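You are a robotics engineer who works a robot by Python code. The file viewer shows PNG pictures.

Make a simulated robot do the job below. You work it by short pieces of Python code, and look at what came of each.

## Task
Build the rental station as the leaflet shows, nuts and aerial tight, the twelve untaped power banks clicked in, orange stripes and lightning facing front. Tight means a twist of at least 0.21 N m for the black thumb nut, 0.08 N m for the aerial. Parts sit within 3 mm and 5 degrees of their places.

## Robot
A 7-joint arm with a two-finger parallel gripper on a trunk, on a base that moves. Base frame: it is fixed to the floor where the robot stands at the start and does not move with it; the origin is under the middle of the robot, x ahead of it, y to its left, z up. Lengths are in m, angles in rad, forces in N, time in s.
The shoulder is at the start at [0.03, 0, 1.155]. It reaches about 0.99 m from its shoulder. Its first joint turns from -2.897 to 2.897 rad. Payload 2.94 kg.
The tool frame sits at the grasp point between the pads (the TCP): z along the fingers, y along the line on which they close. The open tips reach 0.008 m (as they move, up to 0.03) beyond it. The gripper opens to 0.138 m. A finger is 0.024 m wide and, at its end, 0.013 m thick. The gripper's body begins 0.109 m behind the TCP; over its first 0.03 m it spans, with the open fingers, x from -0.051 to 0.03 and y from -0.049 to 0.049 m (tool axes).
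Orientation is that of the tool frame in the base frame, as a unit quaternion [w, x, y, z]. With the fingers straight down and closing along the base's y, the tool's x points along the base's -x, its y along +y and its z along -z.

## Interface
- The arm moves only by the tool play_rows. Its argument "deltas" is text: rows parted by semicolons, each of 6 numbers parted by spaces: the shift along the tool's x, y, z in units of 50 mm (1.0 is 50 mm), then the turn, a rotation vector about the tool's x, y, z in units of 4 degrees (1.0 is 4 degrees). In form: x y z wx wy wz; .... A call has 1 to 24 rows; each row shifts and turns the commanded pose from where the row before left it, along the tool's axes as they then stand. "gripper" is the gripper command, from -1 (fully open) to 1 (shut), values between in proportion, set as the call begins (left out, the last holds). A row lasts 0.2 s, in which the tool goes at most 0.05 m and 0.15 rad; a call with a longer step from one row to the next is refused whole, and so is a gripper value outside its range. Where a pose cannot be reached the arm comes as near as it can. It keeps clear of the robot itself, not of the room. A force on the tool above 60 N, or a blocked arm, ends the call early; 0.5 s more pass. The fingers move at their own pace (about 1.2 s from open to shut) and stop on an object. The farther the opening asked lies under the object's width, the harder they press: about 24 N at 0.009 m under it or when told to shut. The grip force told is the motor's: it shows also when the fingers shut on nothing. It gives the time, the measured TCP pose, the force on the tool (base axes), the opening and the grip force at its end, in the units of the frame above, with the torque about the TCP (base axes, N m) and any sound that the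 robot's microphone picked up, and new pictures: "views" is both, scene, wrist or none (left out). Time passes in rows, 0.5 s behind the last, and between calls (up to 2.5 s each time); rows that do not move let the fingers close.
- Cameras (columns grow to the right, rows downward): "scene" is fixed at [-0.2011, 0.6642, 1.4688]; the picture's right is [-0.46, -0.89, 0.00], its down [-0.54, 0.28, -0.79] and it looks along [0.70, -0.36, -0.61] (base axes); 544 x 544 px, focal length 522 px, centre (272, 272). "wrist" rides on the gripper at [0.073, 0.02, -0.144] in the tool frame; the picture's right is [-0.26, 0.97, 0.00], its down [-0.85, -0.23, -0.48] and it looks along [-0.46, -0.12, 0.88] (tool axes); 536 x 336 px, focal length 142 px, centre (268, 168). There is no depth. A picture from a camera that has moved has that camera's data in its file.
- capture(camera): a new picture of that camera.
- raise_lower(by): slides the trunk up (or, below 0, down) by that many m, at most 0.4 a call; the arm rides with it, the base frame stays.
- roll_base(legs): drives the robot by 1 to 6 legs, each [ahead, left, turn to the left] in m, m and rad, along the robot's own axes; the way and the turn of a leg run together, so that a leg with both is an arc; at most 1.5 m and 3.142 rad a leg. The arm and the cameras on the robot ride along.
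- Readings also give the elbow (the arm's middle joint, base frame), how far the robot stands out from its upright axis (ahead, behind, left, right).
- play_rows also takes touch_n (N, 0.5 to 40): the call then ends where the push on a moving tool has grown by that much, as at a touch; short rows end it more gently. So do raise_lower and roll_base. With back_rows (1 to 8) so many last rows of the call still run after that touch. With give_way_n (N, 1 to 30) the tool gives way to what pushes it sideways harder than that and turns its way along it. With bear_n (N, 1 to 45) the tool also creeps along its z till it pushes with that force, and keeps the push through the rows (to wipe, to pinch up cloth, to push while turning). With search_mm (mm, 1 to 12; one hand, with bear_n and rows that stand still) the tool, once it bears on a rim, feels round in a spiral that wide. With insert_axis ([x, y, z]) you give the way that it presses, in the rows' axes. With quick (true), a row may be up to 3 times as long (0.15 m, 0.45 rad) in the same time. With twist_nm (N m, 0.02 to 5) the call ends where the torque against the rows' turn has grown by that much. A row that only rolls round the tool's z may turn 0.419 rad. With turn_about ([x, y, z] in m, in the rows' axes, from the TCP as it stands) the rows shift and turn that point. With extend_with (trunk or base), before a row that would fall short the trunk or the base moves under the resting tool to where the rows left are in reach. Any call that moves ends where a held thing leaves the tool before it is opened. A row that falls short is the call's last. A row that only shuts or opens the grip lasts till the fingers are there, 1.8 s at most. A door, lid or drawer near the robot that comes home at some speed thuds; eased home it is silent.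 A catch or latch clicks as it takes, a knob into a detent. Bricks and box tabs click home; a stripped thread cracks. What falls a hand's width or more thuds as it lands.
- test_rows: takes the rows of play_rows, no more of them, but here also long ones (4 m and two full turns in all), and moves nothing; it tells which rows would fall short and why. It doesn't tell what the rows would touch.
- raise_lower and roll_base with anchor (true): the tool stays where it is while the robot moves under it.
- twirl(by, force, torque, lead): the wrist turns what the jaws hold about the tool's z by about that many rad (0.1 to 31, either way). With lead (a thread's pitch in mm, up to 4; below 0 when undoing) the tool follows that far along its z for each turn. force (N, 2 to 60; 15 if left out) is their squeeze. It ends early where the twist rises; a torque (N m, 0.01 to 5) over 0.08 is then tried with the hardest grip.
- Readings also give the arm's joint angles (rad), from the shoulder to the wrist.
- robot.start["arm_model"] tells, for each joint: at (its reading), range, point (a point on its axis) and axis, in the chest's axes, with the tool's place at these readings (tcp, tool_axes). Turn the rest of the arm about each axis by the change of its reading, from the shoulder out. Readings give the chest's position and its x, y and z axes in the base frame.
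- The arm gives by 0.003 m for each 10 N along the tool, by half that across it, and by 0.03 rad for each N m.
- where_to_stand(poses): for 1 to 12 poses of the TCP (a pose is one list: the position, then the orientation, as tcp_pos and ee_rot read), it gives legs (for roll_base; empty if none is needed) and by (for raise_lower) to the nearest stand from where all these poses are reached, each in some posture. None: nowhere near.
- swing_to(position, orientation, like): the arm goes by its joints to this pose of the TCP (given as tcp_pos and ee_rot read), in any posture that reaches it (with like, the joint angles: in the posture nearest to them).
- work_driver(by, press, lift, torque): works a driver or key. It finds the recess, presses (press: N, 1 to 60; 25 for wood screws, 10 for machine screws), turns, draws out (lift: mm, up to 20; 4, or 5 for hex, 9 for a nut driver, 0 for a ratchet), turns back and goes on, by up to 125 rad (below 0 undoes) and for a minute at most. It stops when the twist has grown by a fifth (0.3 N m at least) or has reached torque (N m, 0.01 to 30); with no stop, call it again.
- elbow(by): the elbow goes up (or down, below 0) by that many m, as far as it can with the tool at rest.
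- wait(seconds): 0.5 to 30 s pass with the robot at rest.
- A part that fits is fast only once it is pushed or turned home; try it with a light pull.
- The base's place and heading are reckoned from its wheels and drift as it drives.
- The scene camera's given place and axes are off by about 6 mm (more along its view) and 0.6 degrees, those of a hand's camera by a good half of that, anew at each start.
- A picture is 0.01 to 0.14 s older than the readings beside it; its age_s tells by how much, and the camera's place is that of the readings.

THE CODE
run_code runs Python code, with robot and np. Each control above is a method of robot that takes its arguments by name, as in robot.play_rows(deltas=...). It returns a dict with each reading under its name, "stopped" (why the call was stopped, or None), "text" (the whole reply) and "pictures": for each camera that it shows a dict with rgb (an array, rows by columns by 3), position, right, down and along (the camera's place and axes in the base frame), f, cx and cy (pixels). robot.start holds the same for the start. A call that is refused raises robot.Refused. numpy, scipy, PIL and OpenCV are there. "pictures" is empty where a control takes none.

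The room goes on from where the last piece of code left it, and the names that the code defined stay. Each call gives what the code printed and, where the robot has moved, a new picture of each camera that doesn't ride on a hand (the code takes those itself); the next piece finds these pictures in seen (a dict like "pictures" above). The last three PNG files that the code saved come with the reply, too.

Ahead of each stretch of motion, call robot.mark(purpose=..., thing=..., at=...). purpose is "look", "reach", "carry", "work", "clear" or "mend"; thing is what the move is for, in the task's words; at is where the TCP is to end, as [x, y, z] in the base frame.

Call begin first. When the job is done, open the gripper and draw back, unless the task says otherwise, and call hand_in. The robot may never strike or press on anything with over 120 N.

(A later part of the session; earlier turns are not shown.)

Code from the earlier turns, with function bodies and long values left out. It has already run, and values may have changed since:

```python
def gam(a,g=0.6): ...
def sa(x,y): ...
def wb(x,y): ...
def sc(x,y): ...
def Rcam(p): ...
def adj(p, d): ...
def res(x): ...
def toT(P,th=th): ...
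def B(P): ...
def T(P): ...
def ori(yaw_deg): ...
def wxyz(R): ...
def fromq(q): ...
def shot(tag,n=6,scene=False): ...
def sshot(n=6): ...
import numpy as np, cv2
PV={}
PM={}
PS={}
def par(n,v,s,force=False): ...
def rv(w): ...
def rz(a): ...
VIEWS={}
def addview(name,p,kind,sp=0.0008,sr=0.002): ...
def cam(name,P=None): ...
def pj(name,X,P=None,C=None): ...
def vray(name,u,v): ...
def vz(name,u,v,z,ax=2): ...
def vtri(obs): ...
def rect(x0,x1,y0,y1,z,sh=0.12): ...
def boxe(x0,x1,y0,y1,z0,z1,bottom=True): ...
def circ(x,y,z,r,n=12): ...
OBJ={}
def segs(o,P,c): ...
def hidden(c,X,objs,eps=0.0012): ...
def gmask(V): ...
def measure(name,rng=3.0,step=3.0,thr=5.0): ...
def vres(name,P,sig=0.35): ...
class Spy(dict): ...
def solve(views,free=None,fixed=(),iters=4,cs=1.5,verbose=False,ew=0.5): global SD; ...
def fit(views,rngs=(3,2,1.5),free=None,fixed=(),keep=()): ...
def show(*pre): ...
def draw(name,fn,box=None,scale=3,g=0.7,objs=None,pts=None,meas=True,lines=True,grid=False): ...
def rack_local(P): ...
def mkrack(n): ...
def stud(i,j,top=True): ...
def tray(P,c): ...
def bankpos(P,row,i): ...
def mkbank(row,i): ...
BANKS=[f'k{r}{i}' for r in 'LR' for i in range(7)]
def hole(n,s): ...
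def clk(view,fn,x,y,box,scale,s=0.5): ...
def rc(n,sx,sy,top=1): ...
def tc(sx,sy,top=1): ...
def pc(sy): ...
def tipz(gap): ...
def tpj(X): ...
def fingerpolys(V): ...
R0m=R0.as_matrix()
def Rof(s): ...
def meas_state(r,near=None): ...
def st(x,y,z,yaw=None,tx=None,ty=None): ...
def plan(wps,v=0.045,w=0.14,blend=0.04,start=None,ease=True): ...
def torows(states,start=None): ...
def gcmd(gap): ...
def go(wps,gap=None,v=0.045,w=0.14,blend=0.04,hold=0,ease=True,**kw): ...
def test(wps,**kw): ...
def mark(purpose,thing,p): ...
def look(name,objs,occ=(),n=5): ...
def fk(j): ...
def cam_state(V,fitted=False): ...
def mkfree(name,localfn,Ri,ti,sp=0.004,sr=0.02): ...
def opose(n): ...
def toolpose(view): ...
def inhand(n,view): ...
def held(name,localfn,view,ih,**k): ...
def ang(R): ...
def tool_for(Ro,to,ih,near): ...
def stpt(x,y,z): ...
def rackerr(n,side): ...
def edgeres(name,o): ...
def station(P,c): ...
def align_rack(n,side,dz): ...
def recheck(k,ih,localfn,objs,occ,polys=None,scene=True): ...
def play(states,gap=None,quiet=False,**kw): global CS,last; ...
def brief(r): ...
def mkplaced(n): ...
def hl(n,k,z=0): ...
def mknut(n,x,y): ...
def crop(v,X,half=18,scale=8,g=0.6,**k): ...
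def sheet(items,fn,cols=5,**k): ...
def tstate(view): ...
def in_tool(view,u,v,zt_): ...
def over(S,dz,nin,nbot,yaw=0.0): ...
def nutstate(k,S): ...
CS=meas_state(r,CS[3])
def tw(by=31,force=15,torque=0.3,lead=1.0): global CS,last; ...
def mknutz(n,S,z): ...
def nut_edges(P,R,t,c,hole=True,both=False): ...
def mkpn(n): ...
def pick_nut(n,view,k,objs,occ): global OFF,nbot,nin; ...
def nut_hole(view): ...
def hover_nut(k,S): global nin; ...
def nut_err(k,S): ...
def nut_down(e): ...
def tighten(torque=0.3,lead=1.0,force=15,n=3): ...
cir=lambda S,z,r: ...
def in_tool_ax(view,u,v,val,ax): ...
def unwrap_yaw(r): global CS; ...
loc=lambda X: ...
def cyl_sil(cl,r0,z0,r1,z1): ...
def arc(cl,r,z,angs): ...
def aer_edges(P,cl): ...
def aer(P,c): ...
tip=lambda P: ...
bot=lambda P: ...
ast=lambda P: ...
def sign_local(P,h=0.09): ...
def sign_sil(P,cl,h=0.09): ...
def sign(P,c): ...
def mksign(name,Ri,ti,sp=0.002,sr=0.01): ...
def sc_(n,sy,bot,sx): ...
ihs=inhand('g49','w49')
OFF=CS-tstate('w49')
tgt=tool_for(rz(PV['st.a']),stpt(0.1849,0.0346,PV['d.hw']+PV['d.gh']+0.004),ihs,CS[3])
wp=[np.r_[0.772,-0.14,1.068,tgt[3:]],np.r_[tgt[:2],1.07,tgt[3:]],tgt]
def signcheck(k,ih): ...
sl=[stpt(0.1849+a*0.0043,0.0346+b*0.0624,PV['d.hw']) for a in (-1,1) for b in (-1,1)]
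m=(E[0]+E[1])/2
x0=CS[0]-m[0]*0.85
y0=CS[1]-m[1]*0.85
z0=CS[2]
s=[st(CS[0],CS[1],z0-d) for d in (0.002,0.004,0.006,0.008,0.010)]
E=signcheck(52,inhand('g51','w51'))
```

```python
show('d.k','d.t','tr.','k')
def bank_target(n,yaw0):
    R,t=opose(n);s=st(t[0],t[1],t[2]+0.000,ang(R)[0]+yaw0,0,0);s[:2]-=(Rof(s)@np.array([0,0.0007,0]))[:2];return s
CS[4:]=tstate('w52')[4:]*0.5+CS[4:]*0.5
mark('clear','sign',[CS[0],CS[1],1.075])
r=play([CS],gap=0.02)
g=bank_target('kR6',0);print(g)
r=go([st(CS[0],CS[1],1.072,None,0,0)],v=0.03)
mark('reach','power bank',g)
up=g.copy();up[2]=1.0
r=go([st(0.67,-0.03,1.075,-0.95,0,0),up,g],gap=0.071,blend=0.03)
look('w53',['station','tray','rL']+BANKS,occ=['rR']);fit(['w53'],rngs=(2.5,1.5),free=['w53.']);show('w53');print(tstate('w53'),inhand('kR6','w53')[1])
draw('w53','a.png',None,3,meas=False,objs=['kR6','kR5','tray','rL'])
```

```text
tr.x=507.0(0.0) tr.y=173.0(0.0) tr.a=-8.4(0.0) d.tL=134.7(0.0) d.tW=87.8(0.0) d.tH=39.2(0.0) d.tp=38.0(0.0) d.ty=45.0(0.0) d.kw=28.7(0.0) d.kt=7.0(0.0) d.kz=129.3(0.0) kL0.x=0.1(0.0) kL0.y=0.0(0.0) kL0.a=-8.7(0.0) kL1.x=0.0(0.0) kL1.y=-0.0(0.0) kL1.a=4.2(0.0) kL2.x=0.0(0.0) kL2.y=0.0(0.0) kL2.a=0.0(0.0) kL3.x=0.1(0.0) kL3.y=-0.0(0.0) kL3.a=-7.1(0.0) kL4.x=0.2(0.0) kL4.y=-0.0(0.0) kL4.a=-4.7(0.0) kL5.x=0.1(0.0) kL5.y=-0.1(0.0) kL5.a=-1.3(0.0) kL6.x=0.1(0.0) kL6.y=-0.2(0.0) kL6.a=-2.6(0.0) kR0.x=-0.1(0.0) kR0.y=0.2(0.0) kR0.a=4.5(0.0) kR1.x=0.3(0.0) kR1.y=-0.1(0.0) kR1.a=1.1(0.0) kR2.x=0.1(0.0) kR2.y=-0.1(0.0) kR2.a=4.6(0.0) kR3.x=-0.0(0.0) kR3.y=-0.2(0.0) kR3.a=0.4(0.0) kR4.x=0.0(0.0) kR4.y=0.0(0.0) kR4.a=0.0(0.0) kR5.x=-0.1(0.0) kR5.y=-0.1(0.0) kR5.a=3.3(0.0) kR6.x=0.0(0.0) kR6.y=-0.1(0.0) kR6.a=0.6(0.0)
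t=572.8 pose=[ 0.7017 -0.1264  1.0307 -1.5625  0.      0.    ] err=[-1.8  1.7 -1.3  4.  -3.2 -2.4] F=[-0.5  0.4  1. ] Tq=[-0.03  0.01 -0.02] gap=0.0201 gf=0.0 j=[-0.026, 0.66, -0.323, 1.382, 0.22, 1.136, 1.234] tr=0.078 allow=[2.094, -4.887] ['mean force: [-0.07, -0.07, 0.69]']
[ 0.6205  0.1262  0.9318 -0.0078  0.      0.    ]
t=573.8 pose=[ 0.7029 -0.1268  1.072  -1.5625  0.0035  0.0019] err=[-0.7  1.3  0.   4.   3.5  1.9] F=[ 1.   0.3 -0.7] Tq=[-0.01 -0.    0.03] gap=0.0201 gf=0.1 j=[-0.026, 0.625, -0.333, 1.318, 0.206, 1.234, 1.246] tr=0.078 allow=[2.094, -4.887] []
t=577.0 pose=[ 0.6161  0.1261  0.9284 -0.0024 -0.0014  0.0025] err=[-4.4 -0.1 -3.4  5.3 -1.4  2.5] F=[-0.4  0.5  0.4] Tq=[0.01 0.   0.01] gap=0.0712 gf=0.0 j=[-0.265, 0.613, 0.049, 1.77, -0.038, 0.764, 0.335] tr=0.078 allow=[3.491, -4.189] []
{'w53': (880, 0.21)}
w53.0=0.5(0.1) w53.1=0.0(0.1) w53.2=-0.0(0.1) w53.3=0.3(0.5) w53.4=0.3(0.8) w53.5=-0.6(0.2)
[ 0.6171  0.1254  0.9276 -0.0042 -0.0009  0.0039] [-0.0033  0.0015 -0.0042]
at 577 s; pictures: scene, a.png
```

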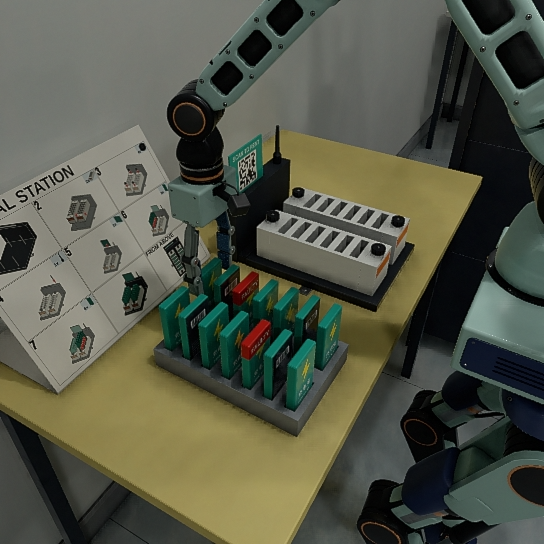

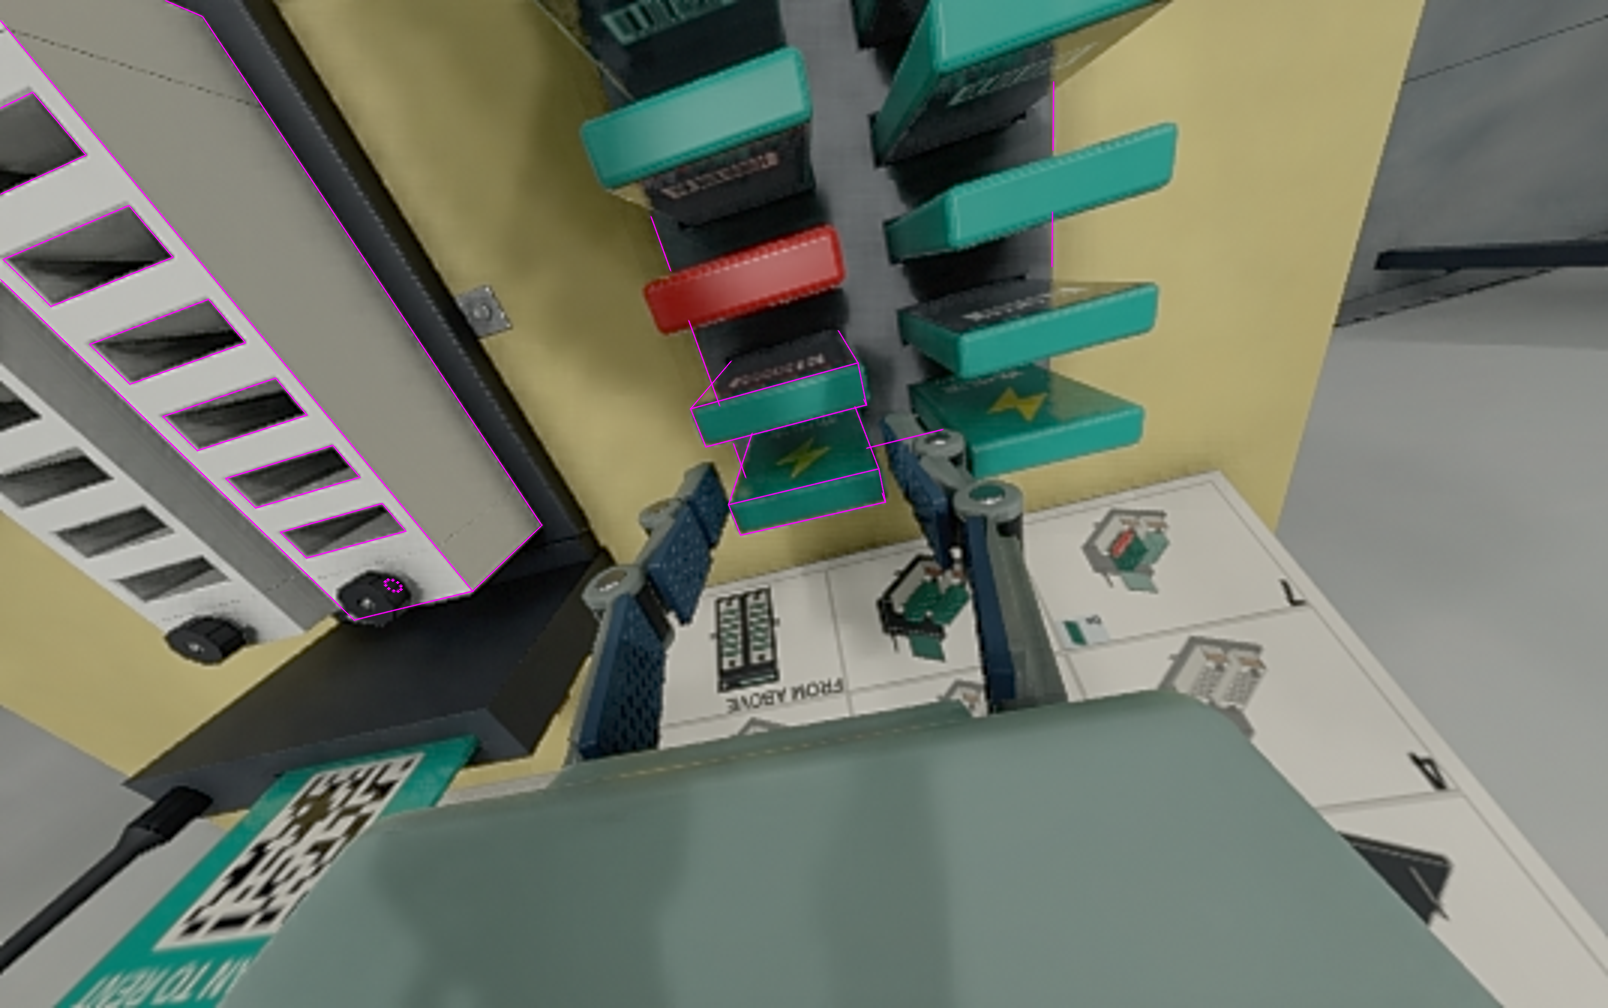

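```python
def rebase(view,gain=0.6):
    global CS
    d=tstate(view)-CS;d[3]*=0.5;CS=CS+gain*d
def slotpose(rack,i):
    R,t=opose(rack);return R,t+R@np.array([(i-2.5)*PV['d.p'],0,0])
rebase('w53')
r=play([CS],gap=0.0)
ih0=inhand('kR6','w53');ih0=(R0m.T@np.eye(3),np.array([ih0[1][0],0.0007,ih0[1][2]]))
Rk,tk=slotpose('rL',5)
tgt=tool_for(Rk,tk+[0,0,0.14],ih0,0);print(tgt)
mark('carry','power bank',tgt-[0,0,0.07,0,0,0])
r=go([st(CS[0],CS[1],1.05,None,0,0),np.r_[tgt[:2],1.05,tgt[3:]],tgt],blend=0.03,hold=1)
BK=[b for b in BANKS if b!='kR6']
look('w54',['station','rL','rR','tray'],occ=BK);addview('s54',sshot(),'s')
fit(['w54'],rngs=(2,1.5),free=['w54.']);print(tstate('w54'))
draw('w54','a.png',(220,90,320,200),10,0.6,lines=False,meas=False);draw('s54','b.png',(240,130,340,240),9,0.6,lines=False)
```

```text
t=578.1 pose=[ 0.6161  0.1265  0.9288 -0.0024 -0.0014  0.0025] err=[-2.4  0.8 -0.5  4.2 -0.8  0.1] F=[0.1 0.3 0.4] Tq=[-0.03 -0.01 -0.02] gap=0.0599 gf=24.0 j=[-0.267, 0.611, 0.047, 1.77, -0.04, 0.764, 0.335] tr=0.078 allow=[3.491, -4.189] ['mean force: [-0.11, 0.05, 0.03]']
[ 0.5921 -0.1087  1.0272  0.0043  0.      0.    ]
t=580.5 pose=[ 0.5932 -0.108   1.0263  0.0058 -0.0038  0.0011] err=[ 1.1  0.7 -0.9  1.5 -3.8  1.1] F=[ 0.2  0.9 -1.2] Tq=[0.01 0.04 0.  ] gap=0.0599 gf=23.8 j=[0.136, 0.361, -0.056, 1.852, 0.019, 0.929, -0.209] tr=0.078 allow=[4.014, -3.665] []
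{'w54': (624, 0.1)}
[ 0.5928 -0.108   1.0254  0.007  -0.004   0.0016]
at 580 s; pictures: scene, a.png, b.png
```

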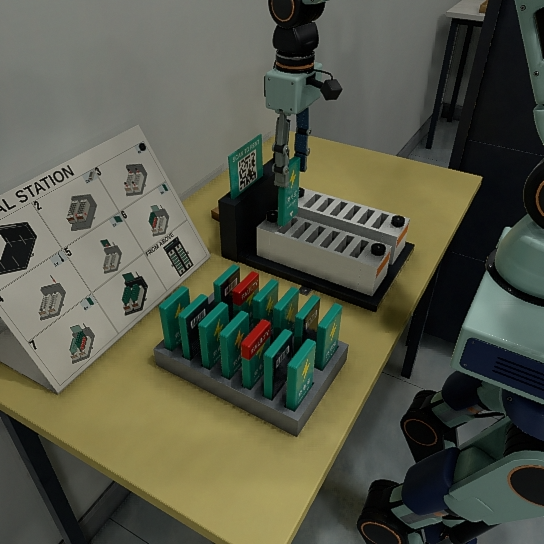

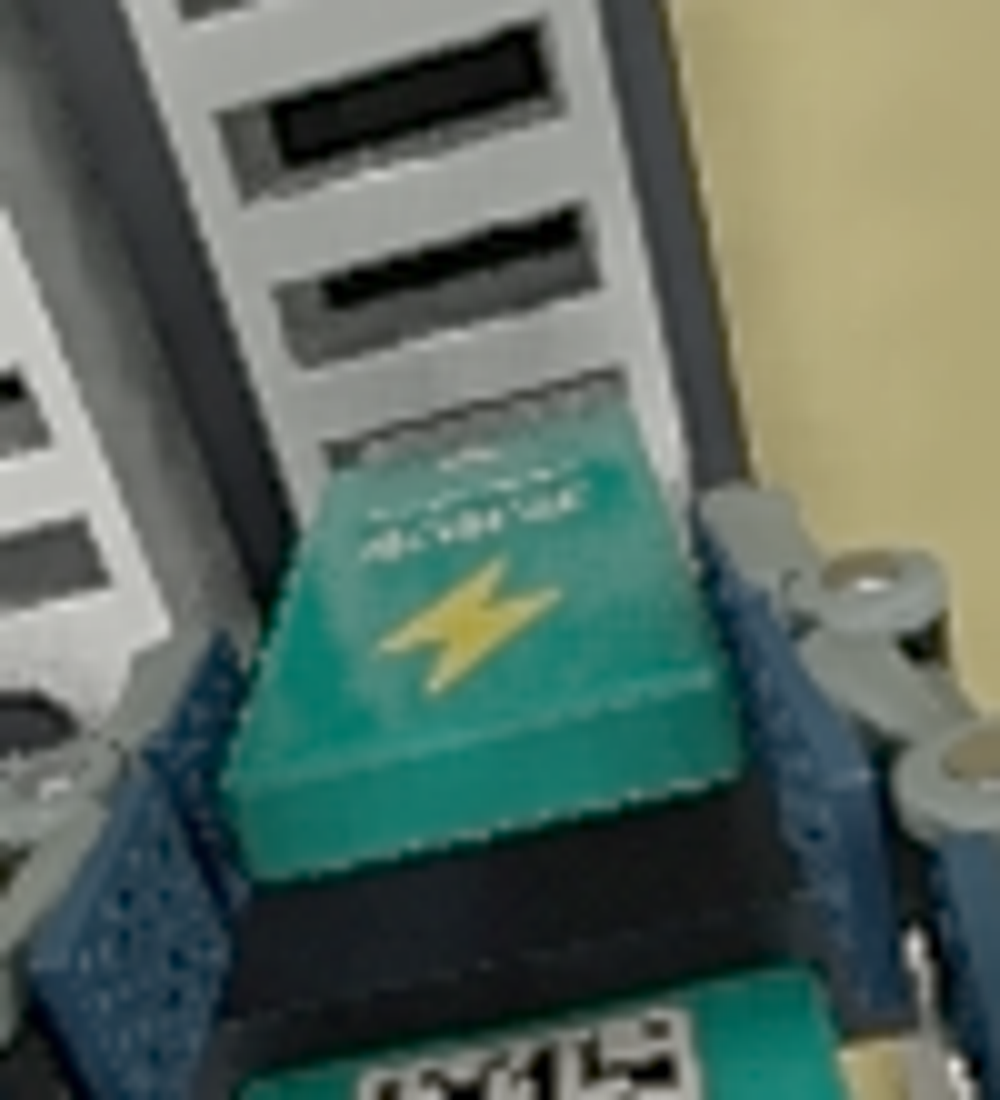

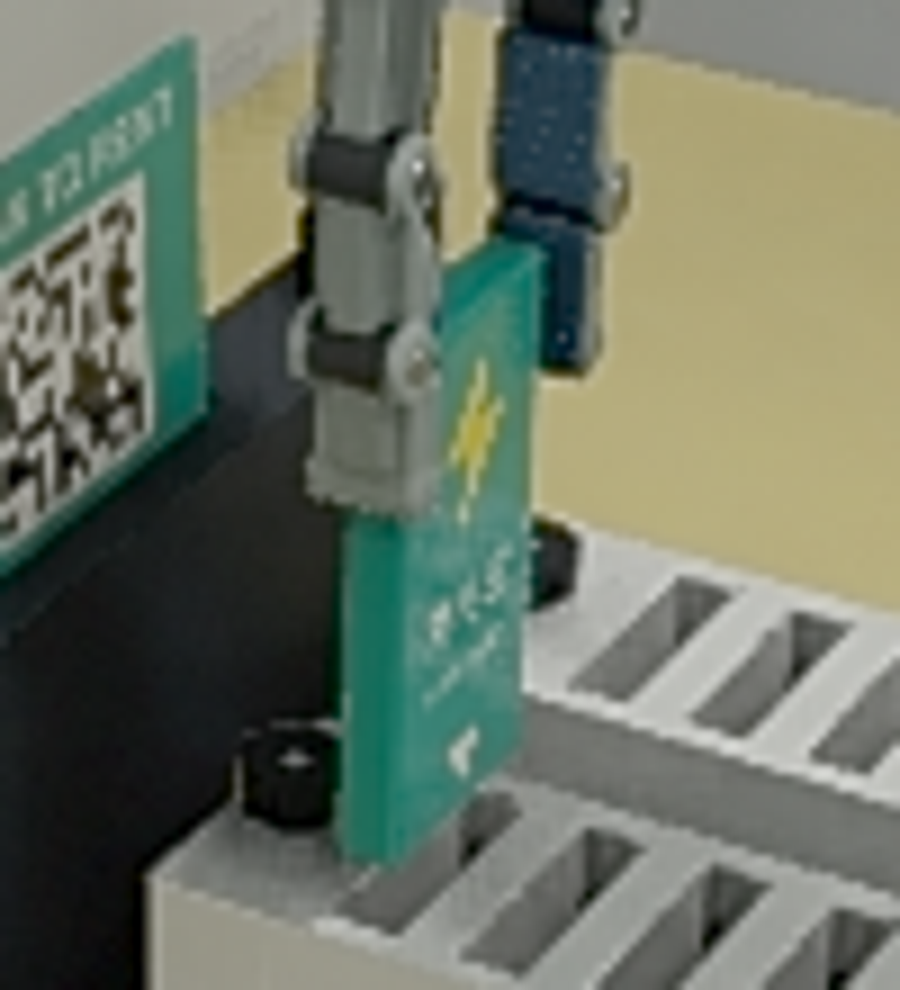

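```python
par('d.qt',0.0075,0.0005);par('d.qw',0.030,0.0001);par('d.ql',0.122,0.006);par('d.qr',0.002,0.0005)
def round_sil(cl,lo,hi,r):
    lo=np.array(lo)+r;hi=np.array(hi)-r;E=[]
    for ax in range(3):
        a,b=[k for k in range(3) if k!=ax]
        for sa_ in (0,1):
            for sb in (0,1):
                p0=np.zeros(3);p0[a]=(lo,hi)[sa_][a];p0[b]=(lo,hi)[sb][b];p1=p0.copy();p0[ax]=lo[ax];p1[ax]=hi[ax]
                da=(cl[a]-p0[a])*(2*sa_-1);db=(cl[b]-p0[b])*(2*sb-1)
                n=np.zeros(3);L=np.hypot(da,db)
                if da*db<0: n[a]=abs(db)/L*(2*sa_-1);n[b]=abs(da)/L*(2*sb-1);E.append((p0+r*n,p1+r*n))
                else: E.append((p0*0+(lo+hi)/2,p0*0+(lo+hi)/2+[0,0,1e-4]))
    return E
def mkbk(name,Ri,ti,sp=(0.001,0.0005,0.001),sr=(0.004,0.012,0.006)):
    for i in range(6): par(f'{name}.{i}',0,sp[i] if i<3 else sr[i-3],True)
    Ri=np.array(Ri);ti=np.array(ti)
    def f(P,c):
        d=[P[f'{name}.{i}'] for i in range(6)];R=rv(d[3:])@Ri;t=ti+d[:3];cl=R.T@(c-t);a,b,l=P['d.qt'],P['d.qw'],P['d.ql']
        return R,t,round_sil(cl,(-a,-b,-l),(a,b,0),P['d.qr']),[(-a+.001,a-.001,-b+.001,b-.001,-l+.001,-.001)]
    OBJ[name]=f
def scene_fingers(sv,Rt,p,gap):
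    g=gap/2;t=tipz(gap);out=[]
    for s_ in (-1,1):
        P_=[p+Rt@np.array([x,s_*y,z]) for x in(-.016,.016) for y in (g,g+.022) for z in (-.1,t+.003)]
        if (cam(sv)[1]-p)@Rt[:,1]*s_>0: out.append(cv2.convexHull(pj(sv,np.array(P_)).astype(np.float32))[:,0])
    return out
_fp=fingerpolys
def fingerpolys(V):
    if not V.get('tight'): return _fp(V)
    g=V['gap']/2+0.002;t=tipz(V['gap']);out=[]
    for s in (-1,1):
        for pts_ in ([(x,s*y,z) for x in(-.012,.012) for y in (g,g+.015) for z in (t-.045,t)],[(x,s*y,z) for x in(-.017,.017) for y in (g,g+.026) for z in (t-.085,t-.035)],[(x,s*y,z) for x in(-.02,.02) for y,z in ((g,t-.07),(g+.032,t-.07),(0.02,-.115),(0.06,-.115))]):
            out.append(cv2.convexHull(tpj(pts_).astype(np.float32))[:,0])
    return out
Rt,p=toolpose('w54');mkbk('b54',Rt@ih0[0],p+Rt@ih0[1])
VIEWS['w54']['objs']+=['b54'];VIEWS['w54']['tight']=True;V=VIEWS['s54'];V['objs']=['b54'];V['occ']=['station','rL'];V['polys']=scene_fingers('s54',Rt,p,0.06)
fit(['w54','s54'],rngs=(2.5,2,1.5),free=['w54.','b54.','d.q']);show('b54','d.q','w54')
def bankerr(n,rack,i):
    R,t=opose(n);Rk,tk=slotpose(rack,i);e=R@np.array([0,0,-PV['d.ql']])+t-tk;a=ang(R);a[0]-=ang(Rk)[0]
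    print('bank bottom - slot mm',(e*1000).round(1),'yaw,tilt mrad',(a*1000).round(1),'top above rack',round((t[2]-tk[2])*1000,1));return e,a
e,a=bankerr('b54','rL',5);print(inhand('b54','w54')[1])
draw('w54','a.png',(220,90,320,200),10,0.6);draw('s54','b.png',(240,130,340,240),9,0.6)
```

```text
{'w54': (629, 0.1), 's54': (32, 0.19)}
w54.0=0.5(0.4) w54.1=0.6(0.3) w54.2=0.3(0.2) w54.3=1.5(0.8) w54.4=-0.6(1.2) w54.5=0.3(0.7) d.qt=7.5(0.3) d.qw=30.0(0.1) d.ql=123.8(1.7) d.qr=2.0(0.5) b54.0=0.3(0.4) b54.1=-0.1(0.4) b54.2=0.4(0.7) b54.3=-0.1(3.5) b54.4=-0.1(5.9) b54.5=-0.6(5.5)
bank bottom - slot mm [ 0.9  0.1 14.8] yaw,tilt mrad [ 2.1 -4.1  1.5] top above rack 138.6
[-0.0037  0.0006 -0.0046]
at 580 s; pictures: a.png, b.png
```

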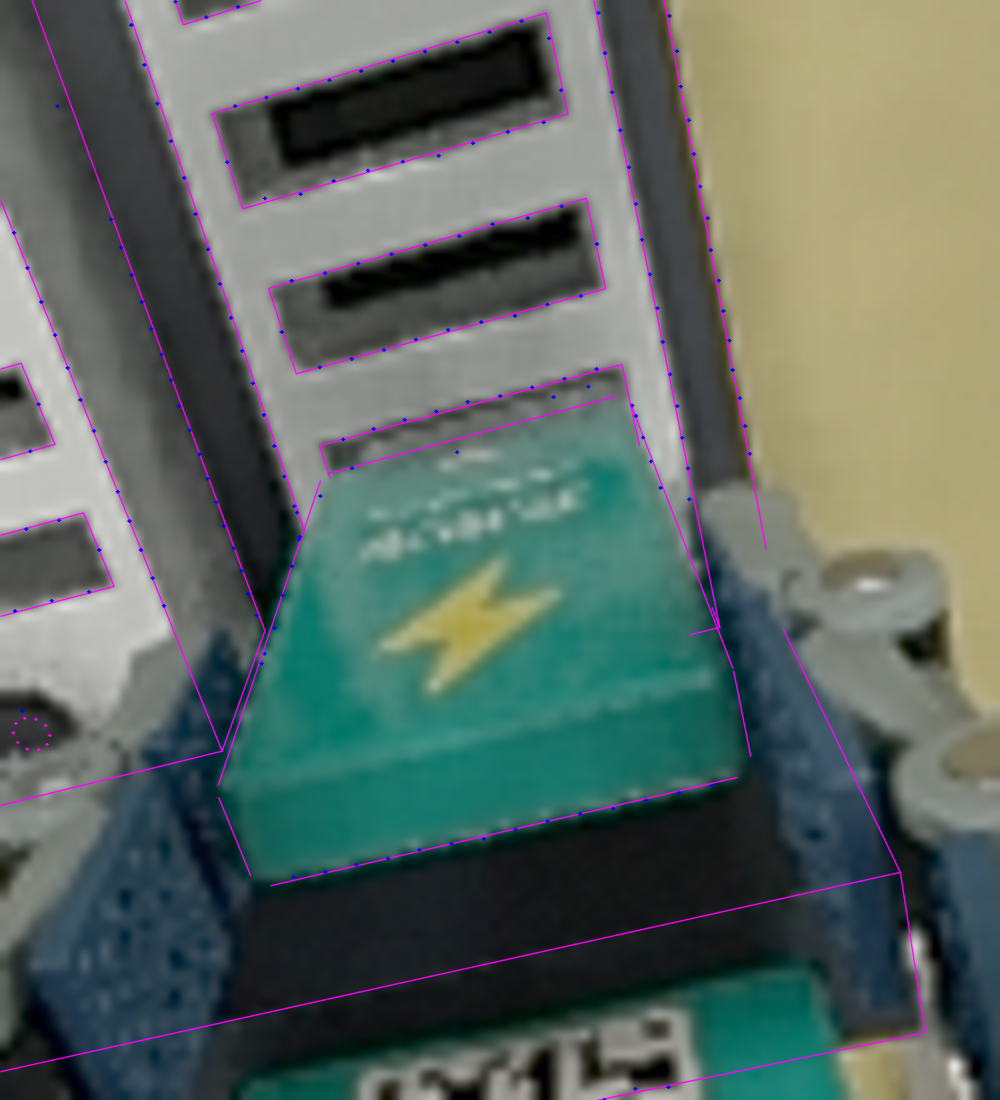

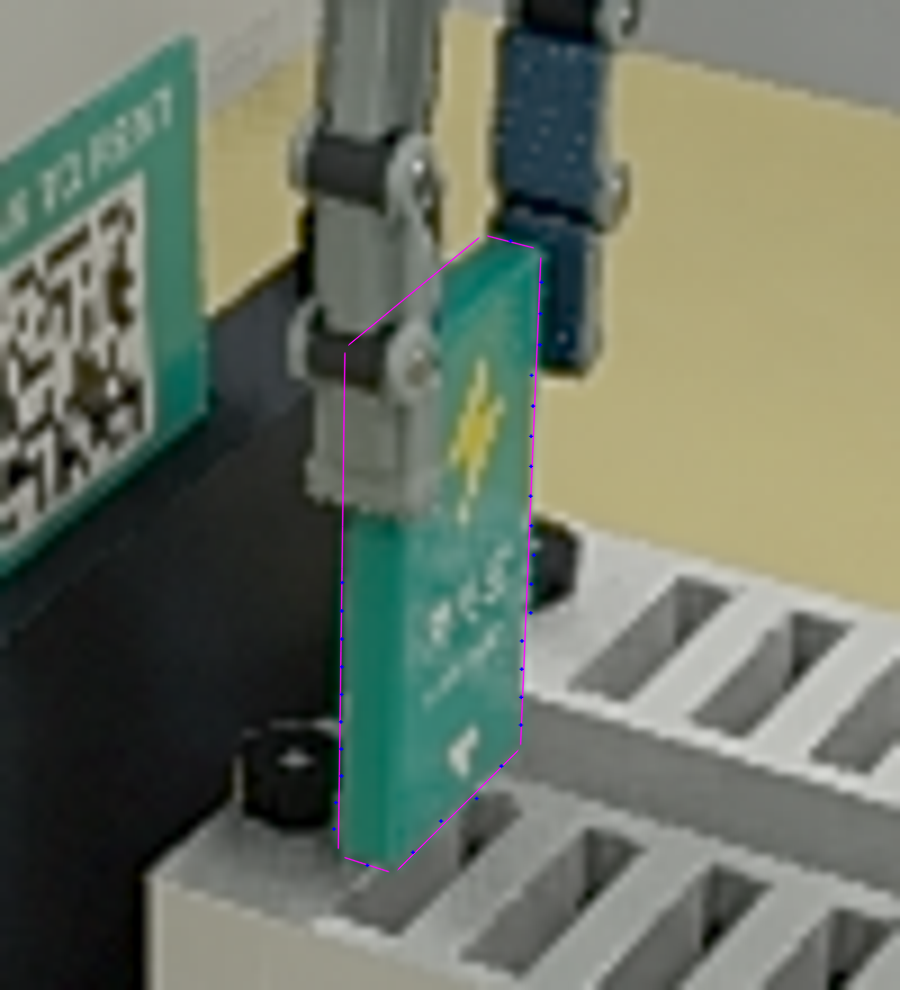

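```python
PS['d.ql']=0.0005;PM['d.ql']=PV['d.ql'];PS['d.qt']=PS['d.qr']=0.0001
def bankcheck(k,ih,rack,i,occ,extra=()):
    look(f'w{k}',['station','rL','rR','tray',f'b{k}'],occ=list(occ)+list(extra));VIEWS[f'w{k}']['tight']=True
    V=VIEWS[f'w{k}'];V['objs']=V['objs'][:-1];Rt,p=toolpose(f'w{k}');mkbk(f'b{k}',Rt@ih[0],p+Rt@ih[1]);V['occ']=V['occ']+[f'b{k}']
    fit([f'w{k}'],rngs=(2.5,1.5),free=[f'w{k}.']);Rt,p=toolpose(f'w{k}');mkbk(f'b{k}',Rt@ih[0],p+Rt@ih[1]);V['objs']+=[f'b{k}']
    S_=addview(f's{k}',sshot(),'s');S_['objs']=[f'b{k}'];S_['occ']=['station','rL','rR']+list(extra);S_['polys']=scene_fingers(f's{k}',Rt,p,0.06)
    fit([f'w{k}',f's{k}'],rngs=(2,1.5),free=[f'b{k}.']);show(f'b{k}.');return bankerr(f'b{k}',rack,i)
z0=CS[2]-e[2];x0=CS[0]-e[0]*0.9;y0=CS[1]-e[1]-0.0002
s=[st(x0,y0,z0-d,CS[3]-0.001,CS[4]+0.002,CS[5]-0.001) for d in (-0.005,-0.001,0.003,0.008,0.02,0.035,0.045,0.05,0.055,0.06,0.065,0.069)]
r=play(s,touch_n=6);print('depth',z0-CS[2])
e,a=bankcheck(55,inhand('b54','w54'),'rL',5,BK)
```

```text
t=584.5 pose=[ 0.5931 -0.1087  0.9498  0.0077 -0.0033  0.003 ] err=[ 1.8  0.3  0.   4.4 -5.3  4. ] F=[-0.   0.5 -2.2] Tq=[-0.15 -0.03  0.  ] gap=0.0599 gf=23.7 j=[0.143, 0.49, -0.051, 1.913, 0.031, 0.74, -0.218] tr=0.078 allow=[4.014, -3.665] ['heard: snap', "stopped in row 12: the force on the tool changed by as much as was asked; the commanded pose now lies on the row's line, as far along as the tool got"]
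depth 0.0625914241206551
{'w55': (646, 0.14)}
{'w55': (662, 0.14), 's55': (10, 0.13)}
b55.0=-0.3(0.4) b55.1=-0.0(0.5) b55.2=-0.1(0.7) b55.3=-0.1(3.9) b55.4=-0.4(10.2) b55.5=0.4(5.6)
bank bottom - slot mm [  0.1  -0.2 -62.6] yaw,tilt mrad [ 2.6 -3.4  2.6] top above rack 61.2
at 585 s; pictures: scene
```

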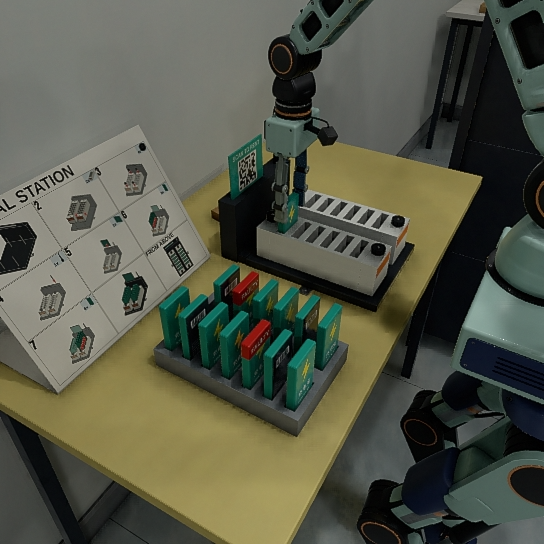

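```python
mark('work','power bank',CS)
z0=CS[2];s=[st(CS[0],CS[1],z0+d) for d in (0.0005,0.001,0.0015,0.002,0.0025,0.003)]
r=play(s,touch_n=3);print('rose',CS[2]-z0)
e,a=bankcheck(56,inhand('b55','w55'),'rL',5,BK)
```

```text
t=585.6 pose=[ 0.5931 -0.1087  0.9498  0.0077 -0.0033  0.003 ] err=[ 1.8  0.3  0.   4.4 -5.3  4. ] F=[ 0.1 -0.6 -2.5] Tq=[-0.16 -0.01 -0.03] gap=0.0599 gf=23.4 j=[0.143, 0.49, -0.051, 1.913, 0.031, 0.738, -0.218] tr=0.078 allow=[4.014, -3.665] ["stopped in row 3: the force on the tool changed by as much as was asked; the commanded pose now lies on the row's line, as far along as the tool got"]
rose 0.0
{'w56': (646, 0.14)}
{'w56': (663, 0.14), 's56': (10, 0.16)}
b56.0=0.0(0.4) b56.1=0.0(0.5) b56.2=-0.0(0.7) b56.3=0.0(3.9) b56.4=-1.1(10.2) b56.5=0.4(5.6)
bank bottom - slot mm [  0.2  -0.2 -62.6] yaw,tilt mrad [ 3.  -3.4  1.6] top above rack 61.2
at 586 s; pictures: scene
```

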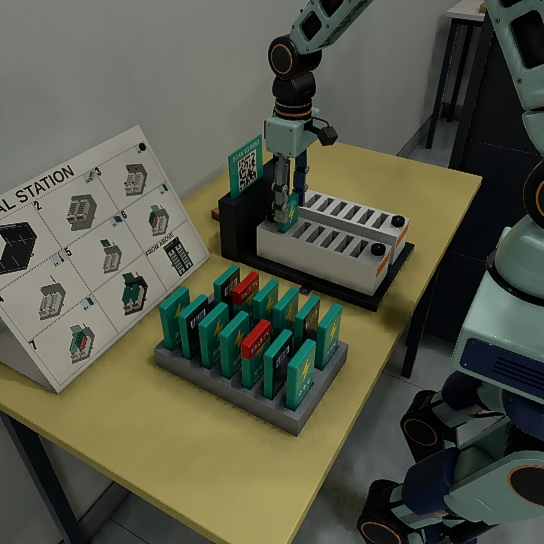

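```python
PLACED=[]
def mkplacedbank(rack,i):
    n=f'p{rack}{i}';Rk,tk=slotpose(rack,i);mkbk(n,Rk,tk+[0,0,0.0612],(0.001,0.001,0.003),(0.008,0.012,0.008));PLACED.append(n);return n
K=[57]
def nk(): K[0]+=1;return K[0]
def fetch(b,flip):
    global CS,ih0,BK
    g=bank_target(b,np.pi if flip else 0);g[2]-=0.003
    mark('clear','power bank',[CS[0],CS[1],1.0])
    if flip:
        play([CS,st(CS[0],CS[1],CS[2]+0.02,None,0,0),st(CS[0],CS[1],0.995,None,0,0)],gap=0.071,quiet=True)
        mark('reach','power bank',g);up=g.copy();up[2]=0.992;mid=(CS+up)/2;mid[2]=1.005
        sts=plan([mid,up,g],w=0.149,v=0.04,blend=0.018)
    else:
        play([CS],gap=0.071,quiet=True)
        mark('reach','power bank',g);up=g.copy();up[2]=1.005
        sts=plan([st(CS[0],CS[1],1.015,None,0,0),up,g],v=0.042,blend=0.03)
    print('rows',len(sts));r=play(sts)
    if r['stopped']: return False
    k=nk();look(f'w{k}',['station','tray','rL']+BK,occ=['rR']+PLACED);fit([f'w{k}'],rngs=(2.5,1.5),free=[f'w{k}.']);ih=inhand(b,f'w{k}');print('bank in hand',ih[1]*1000,ang(R0m@ih[0]))
    Rh=ih[0]@(rz(np.pi) if flip else np.eye(3));a=ang(R0m@Rh)
    ih0=(R0m.T@rv([0,a[2],0]),np.array([ih[1][0],0.0007,ih[1][2]]));rebase(f'w{k}',0.4)
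    draw(f'w{k}','a.png',(170,60,370,240),5,0.7,meas=False,objs=[b])
    return abs(ih[1][0])<0.005 and abs(ih[1][1]-0.0007)<0.005
def carry(b,flip,rack,i):
    global CS,BK,e,a,kk
    Rk,tk=slotpose(rack,i);tgt=tool_for(Rk,tk+[0,0,PV['d.ql']+0.007],ih0,0);zc=1.092
    r=play([CS],gap=0.0)
    if not 0.057<r['finger_gap']<0.062: print('BAD GRIP');return False
    BK=[x for x in BK if x!=b];mark('carry','power bank',tgt-[0,0,0.07,0,0,0])
    if flip:
        go([st(CS[0],CS[1],1.075,None,0,0)],quiet=True);top=np.r_[tgt[:2],zc-0.002,tgt[3:]];p1=CS+(top-CS)*0.12;p1[2]=zc
        sts=plan([p1,top,tgt],w=0.1495,v=0.045,blend=0.018)
    else: sts=plan([st(CS[0],CS[1],zc,None,0,0),np.r_[tgt[:2],zc,tgt[3:]],tgt],blend=0.03);sts+=[sts[-1]]
    print('rows',len(sts));r=play(sts)
    if r['stopped']: return False
    kk=nk();e,a=bankcheck(kk,ih0,rack,i,BK,PLACED)
    draw(f'w{kk}','b.png',(220,90,320,200),7,0.6,meas=False);u=pj(f's{kk}',tk);draw(f's{kk}','c.png',(int(u[0])-45,int(u[1])-85,int(u[0])+45,int(u[1])+25),7,0.6)
    return True
mkplacedbank('rL',5);rebase('w56',0.5)
ok=fetch('kR5',True)
if ok: ok=carry('kR5',True,'rL',4)
```

```text
rows 24
t=592.2 pose=[ 0.5815  0.1292  0.9293  3.1411  0.0008 -0.0044] err=[-1.   1.3  0.5  4.5  0.8 -4.4] F=[0.5 0.  0.7] Tq=[ 0.04 -0.01 -0.01] gap=0.0712 gf=0.1 j=[0.143, 0.621, 0.604, 1.902, -0.497, 0.766, -2.403] tr=0.078 allow=[6.283, -1.047] []
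{'w58': (761, 0.21)}
bank in hand [ 1.6673  3.2178 -3.173 ] [ 3.1372  0.0003 -0.0049]
t=593.2 pose=[ 0.5808  0.1278  0.93    3.1392 -0.0025 -0.0014] err=[-1.  -1.2  1.3  1.7 -2.6  0.6] F=[ 0.4 -1.1 -0.4] Tq=[-0.12 -0.06 -0.01] gap=0.0601 gf=23.8 j=[0.143, 0.623, 0.604, 1.899, -0.496, 0.773, -2.405] tr=0.078 allow=[6.283, -1.047] ['mean force: [0.84, -1.0, 0.12]']
rows 24
t=599.9 pose=[ 0.5686 -0.1105  1.0188  0.0102 -0.0019  0.0006] err=[ 2.4 -1.7 -0.2  5.9 -1.9 -4.3] F=[-0.2  0.1 -2. ] Tq=[ 0.01 -0.03 -0.04] gap=0.0601 gf=23.9 j=[0.307, 0.319, 0.126, 1.943, -0.054, 0.883, -0.166] tr=0.078 allow=[4.189, -3.665] []
{'w59': (585, 0.11)}
{'w59': (616, 0.11), 's59': (33, 0.14)}
b59.0=0.3(0.4) b59.1=0.1(0.4) b59.2=-0.1(0.6) b59.3=0.5(3.7) b59.4=10.1(4.2) b59.5=1.4(5.2)
bank bottom - slot mm [ 0.8 -2.1  5.5] yaw,tilt mrad [ 8.1 -2.3  8.4] top above rack 129.3
at 600 s; pictures: scene, a.png, b.png, c.png
```

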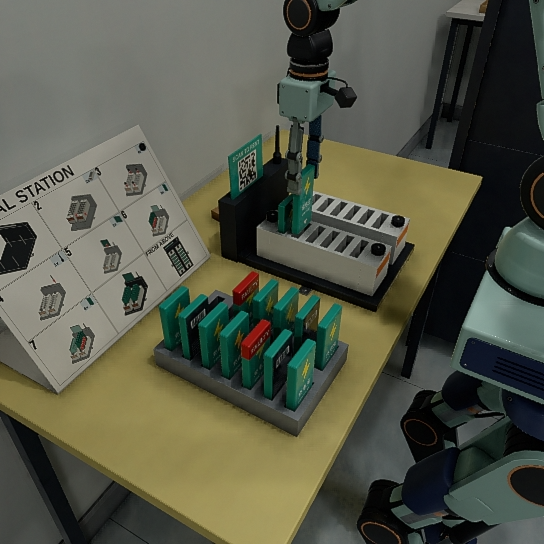

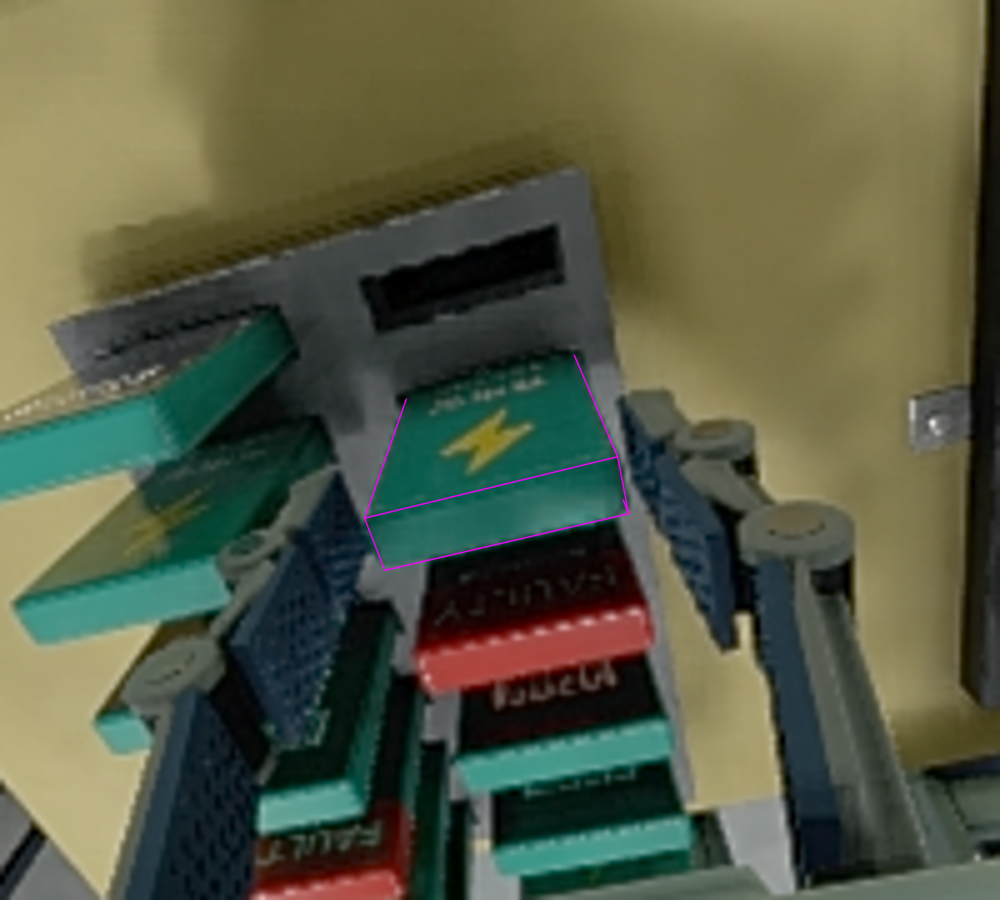

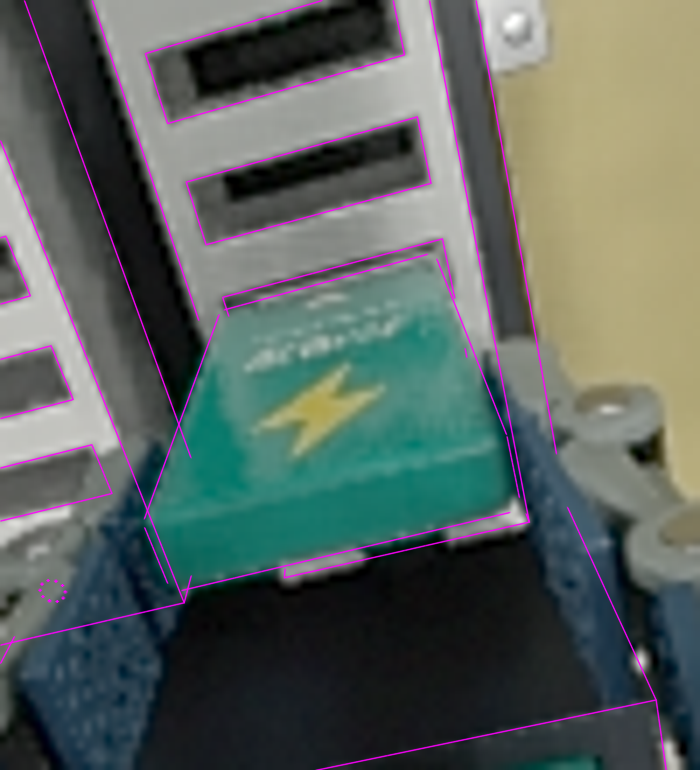

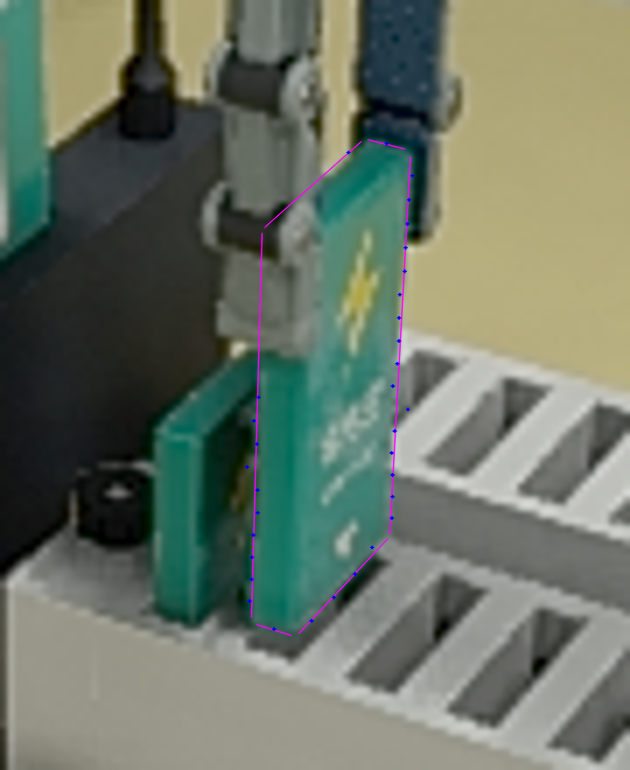

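```python
def insert(rack,i):
    global CS,e,a,kk
    t=CS.copy();da=np.array([a[0]*0.5,a[1]*0.6,a[2]*0.6]);t[3:]-=da
    l=PV['d.ql']-0.004;shift=np.array([da[2]*l,-da[1]*l])   # bottom moves by this when the tilt is taken out
    t[0]-=e[0]*0.9+shift[0];t[1]-=e[1]*0.9+shift[1];z0=CS[2]-e[2]
    s=[np.r_[t[:2],z0-d,t[3:]] for d in (-0.004,-0.0015,0.003,0.008,0.03,0.052,0.058,0.062,0.065,0.068,0.07)]
    r=play(s,touch_n=7);d=z0-CS[2];snap='snap' in r['text'];print('depth',round(d*1000,1),'snap',snap)
    if not snap and d>0.055:
        mark('work','power bank',CS)
        z1=CS[2];r=play([st(CS[0],CS[1],z1-q) for q in (0.002,0.004,0.006,0.008,0.01)],touch_n=16);snap='snap' in r['text'];print('depth',round((z0-CS[2])*1000,1),'snap',snap)
    if not snap: return False
    mark('work','power bank',CS);z1=CS[2]
    r=play([st(CS[0],CS[1],z1+q) for q in (0.0005,0.001,0.0015,0.002,0.0025,0.003,0.0035)],touch_n=3);print('pull: rose',round((CS[2]-z1)*1000,1),bool(r['stopped']))
    k=nk();e,a=bankcheck(k,inhand(f'b{kk}',f'w{kk}'),rack,i,BK,PLACED);rebase(f'w{k}',0.4)
    good=bool(r['stopped']) and e[2]<-0.061
    if good: mkplacedbank(rack,i)
    return good
ok=insert('rL',4);print(ok)
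```

```text
t=604.0 pose=[ 0.5659 -0.1092  0.9502  0.0014 -0.0055 -0.0046] err=[ 1.1 -2.2  0.   1.2 -6.8 -4.5] F=[ 0.8 -2.8 -2. ] Tq=[-0.03  0.04  0.02] gap=0.0601 gf=23.4 j=[0.286, 0.433, 0.108, 2.011, -0.075, 0.695, -0.134] tr=0.078 allow=[4.189, -3.665] ['heard: snap', "stopped in row 11: the force on the tool changed by as much as was asked; the commanded pose now lies on the row's line, as far along as the tool got"]
depth 63.3 snap True
t=605.2 pose=[ 0.566  -0.1093  0.9502  0.0014 -0.005  -0.0027] err=[ 1.2 -2.2  0.   1.2 -6.3 -2.6] F=[ 0.7 -2.7 -1.7] Tq=[-0.26 -0.13 -0.01] gap=0.0601 gf=23.3 j=[0.286, 0.435, 0.108, 2.011, -0.075, 0.695, -0.134] tr=0.078 allow=[4.189, -3.665] ["stopped in row 4: the force on the tool changed by as much as was asked; the commanded pose now lies on the row's line, as far along as the tool got"]
pull: rose 0.0 True
{'w60': (623, 0.11)}
{'w60': (639, 0.11), 's60': (10, 0.27)}
b60.0=0.2(0.4) b60.1=-0.0(0.4) b60.2=0.2(0.7) b60.3=0.1(3.9) b60.4=-1.9(10.8) b60.5=-0.1(5.6)
bank bottom - slot mm [  0.5   0.  -62.7] yaw,tilt mrad [-1.1 -2.3  0.1] top above rack 61.1
True
at 605 s; pictures: scene
```

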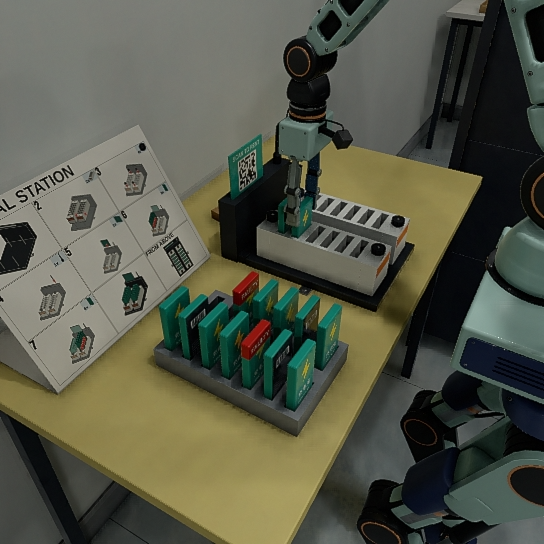

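```python
def dobank(b,flip,rack,i):
    print('=====',b,rack,i)
    if not fetch(b,flip): print('STOP at fetch');return False
    if not carry(b,flip,rack,i): print('STOP at carry');return False
    if np.hypot(e[0],e[1])>0.005 or e[2]<0.0025 or abs(a[2])>0.03: print('STOP at hover');return False
    ok=insert(rack,i);print('OK' if ok else 'STOP at insert');return ok
ok=dobank('kR3',False,'rL',3)
```

```text
===== kR3 rL 3
rows 10
t=608.2 pose=[ 0.5051  0.1261  0.9302 -0.0068  0.0033 -0.0031] err=[-1.4 -0.9  1.4  1.2  3.3 -3.1] F=[-0.4  0.5 -1. ] Tq=[0.01 0.   0.  ] gap=0.0712 gf=0.0 j=[-0.185, 0.408, 0.232, 2.154, -0.159, 0.592, 0.536] tr=0.078 allow=[3.665, -4.363] []
{'w61': (740, 0.23)}
bank in hand [-1.4958  1.4773 -2.7067] [-0.0009 -0.0058  0.0008]
t=609.3 pose=[ 0.5054  0.126   0.9304 -0.0068  0.0033 -0.0031] err=[-0.6 -0.8  1.5  1.   1.  -2.7] F=[ 1.1 -0.3  0.7] Tq=[-0.01 -0.01  0.01] gap=0.0602 gf=23.8 j=[-0.185, 0.408, 0.232, 2.155, -0.159, 0.592, 0.536] tr=0.078 allow=[3.665, -4.363] ['mean force: [-0.02, 0.1, 0.32]']
rows 12
t=611.9 pose=[ 0.5318 -0.1085  1.019   0.0102 -0.0006 -0.0019] err=[-0.3  0.5 -0.5  5.9 -0.6 -1.1] F=[-0.1  0.6 -2. ] Tq=[ 0.   -0.01 -0.01] gap=0.0602 gf=23.7 j=[0.222, 0.236, 0.005, 2.058, -0.002, 0.846, -0.227] tr=0.078 allow=[4.189, -2.967] []
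{'w62': (536, 0.11)}
{'w62': (571, 0.12), 's62': (32, 0.24)}
b62.0=0.2(0.4) b62.1=-0.1(0.4) b62.2=0.3(0.6) b62.3=-0.1(3.6) b62.4=12.7(4.5) b62.5=1.1(5.3)
bank bottom - slot mm [-0.1 -0.6  6.5] yaw,tilt mrad [ 8.3 -0.  12.8] top above rack 130.2
t=616.0 pose=[ 0.5332 -0.1083  0.9501  0.0039  0.0016 -0.0088] err=[ 2.   0.1  0.   3.7  1.6 -0.4] F=[ 0.  -4.8 -2.2] Tq=[-0.07  0.07  0.  ] gap=0.0602 gf=24.4 j=[0.218, 0.365, 0.003, 2.124, 0.003, 0.646, -0.222] tr=0.078 allow=[4.189, -3.665] ['heard: snap', "stopped in row 11: the force on the tool changed by as much as was asked; the commanded pose now lies on the row's line, as far along as the tool got"]
depth 62.9 snap True
t=617.4 pose=[ 0.5332 -0.1083  0.9501  0.0039  0.0016 -0.0088] err=[ 2.   0.1  0.   3.7  1.6 -0.4] F=[ 0.2 -0.4 -2.4] Tq=[-0.05  0.02  0.02] gap=0.0602 gf=23.9 j=[0.22, 0.365, 0.003, 2.124, 0.003, 0.646, -0.223] tr=0.078 allow=[4.189, -3.665] ["stopped in row 5: the force on the tool changed by as much as was asked; the commanded pose now lies on the row's line, as far along as the tool got"]
pull: rose 0.0 True
{'w63': (531, 0.11)}
{'w63': (548, 0.11), 's63': (9, 0.2)}
b63.0=-0.1(0.4) b63.1=0.2(0.5) b63.2=0.0(0.7) b63.3=0.7(3.9) b63.4=-3.5(10.8) b63.5=-0.4(5.6)
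bank bottom - slot mm [  0.1   0.6 -62.9] yaw,tilt mrad [-1.1  3.   4.3] top above rack 60.8
OK
at 617 s; pictures: scene, a.png, b.png, c.png
```

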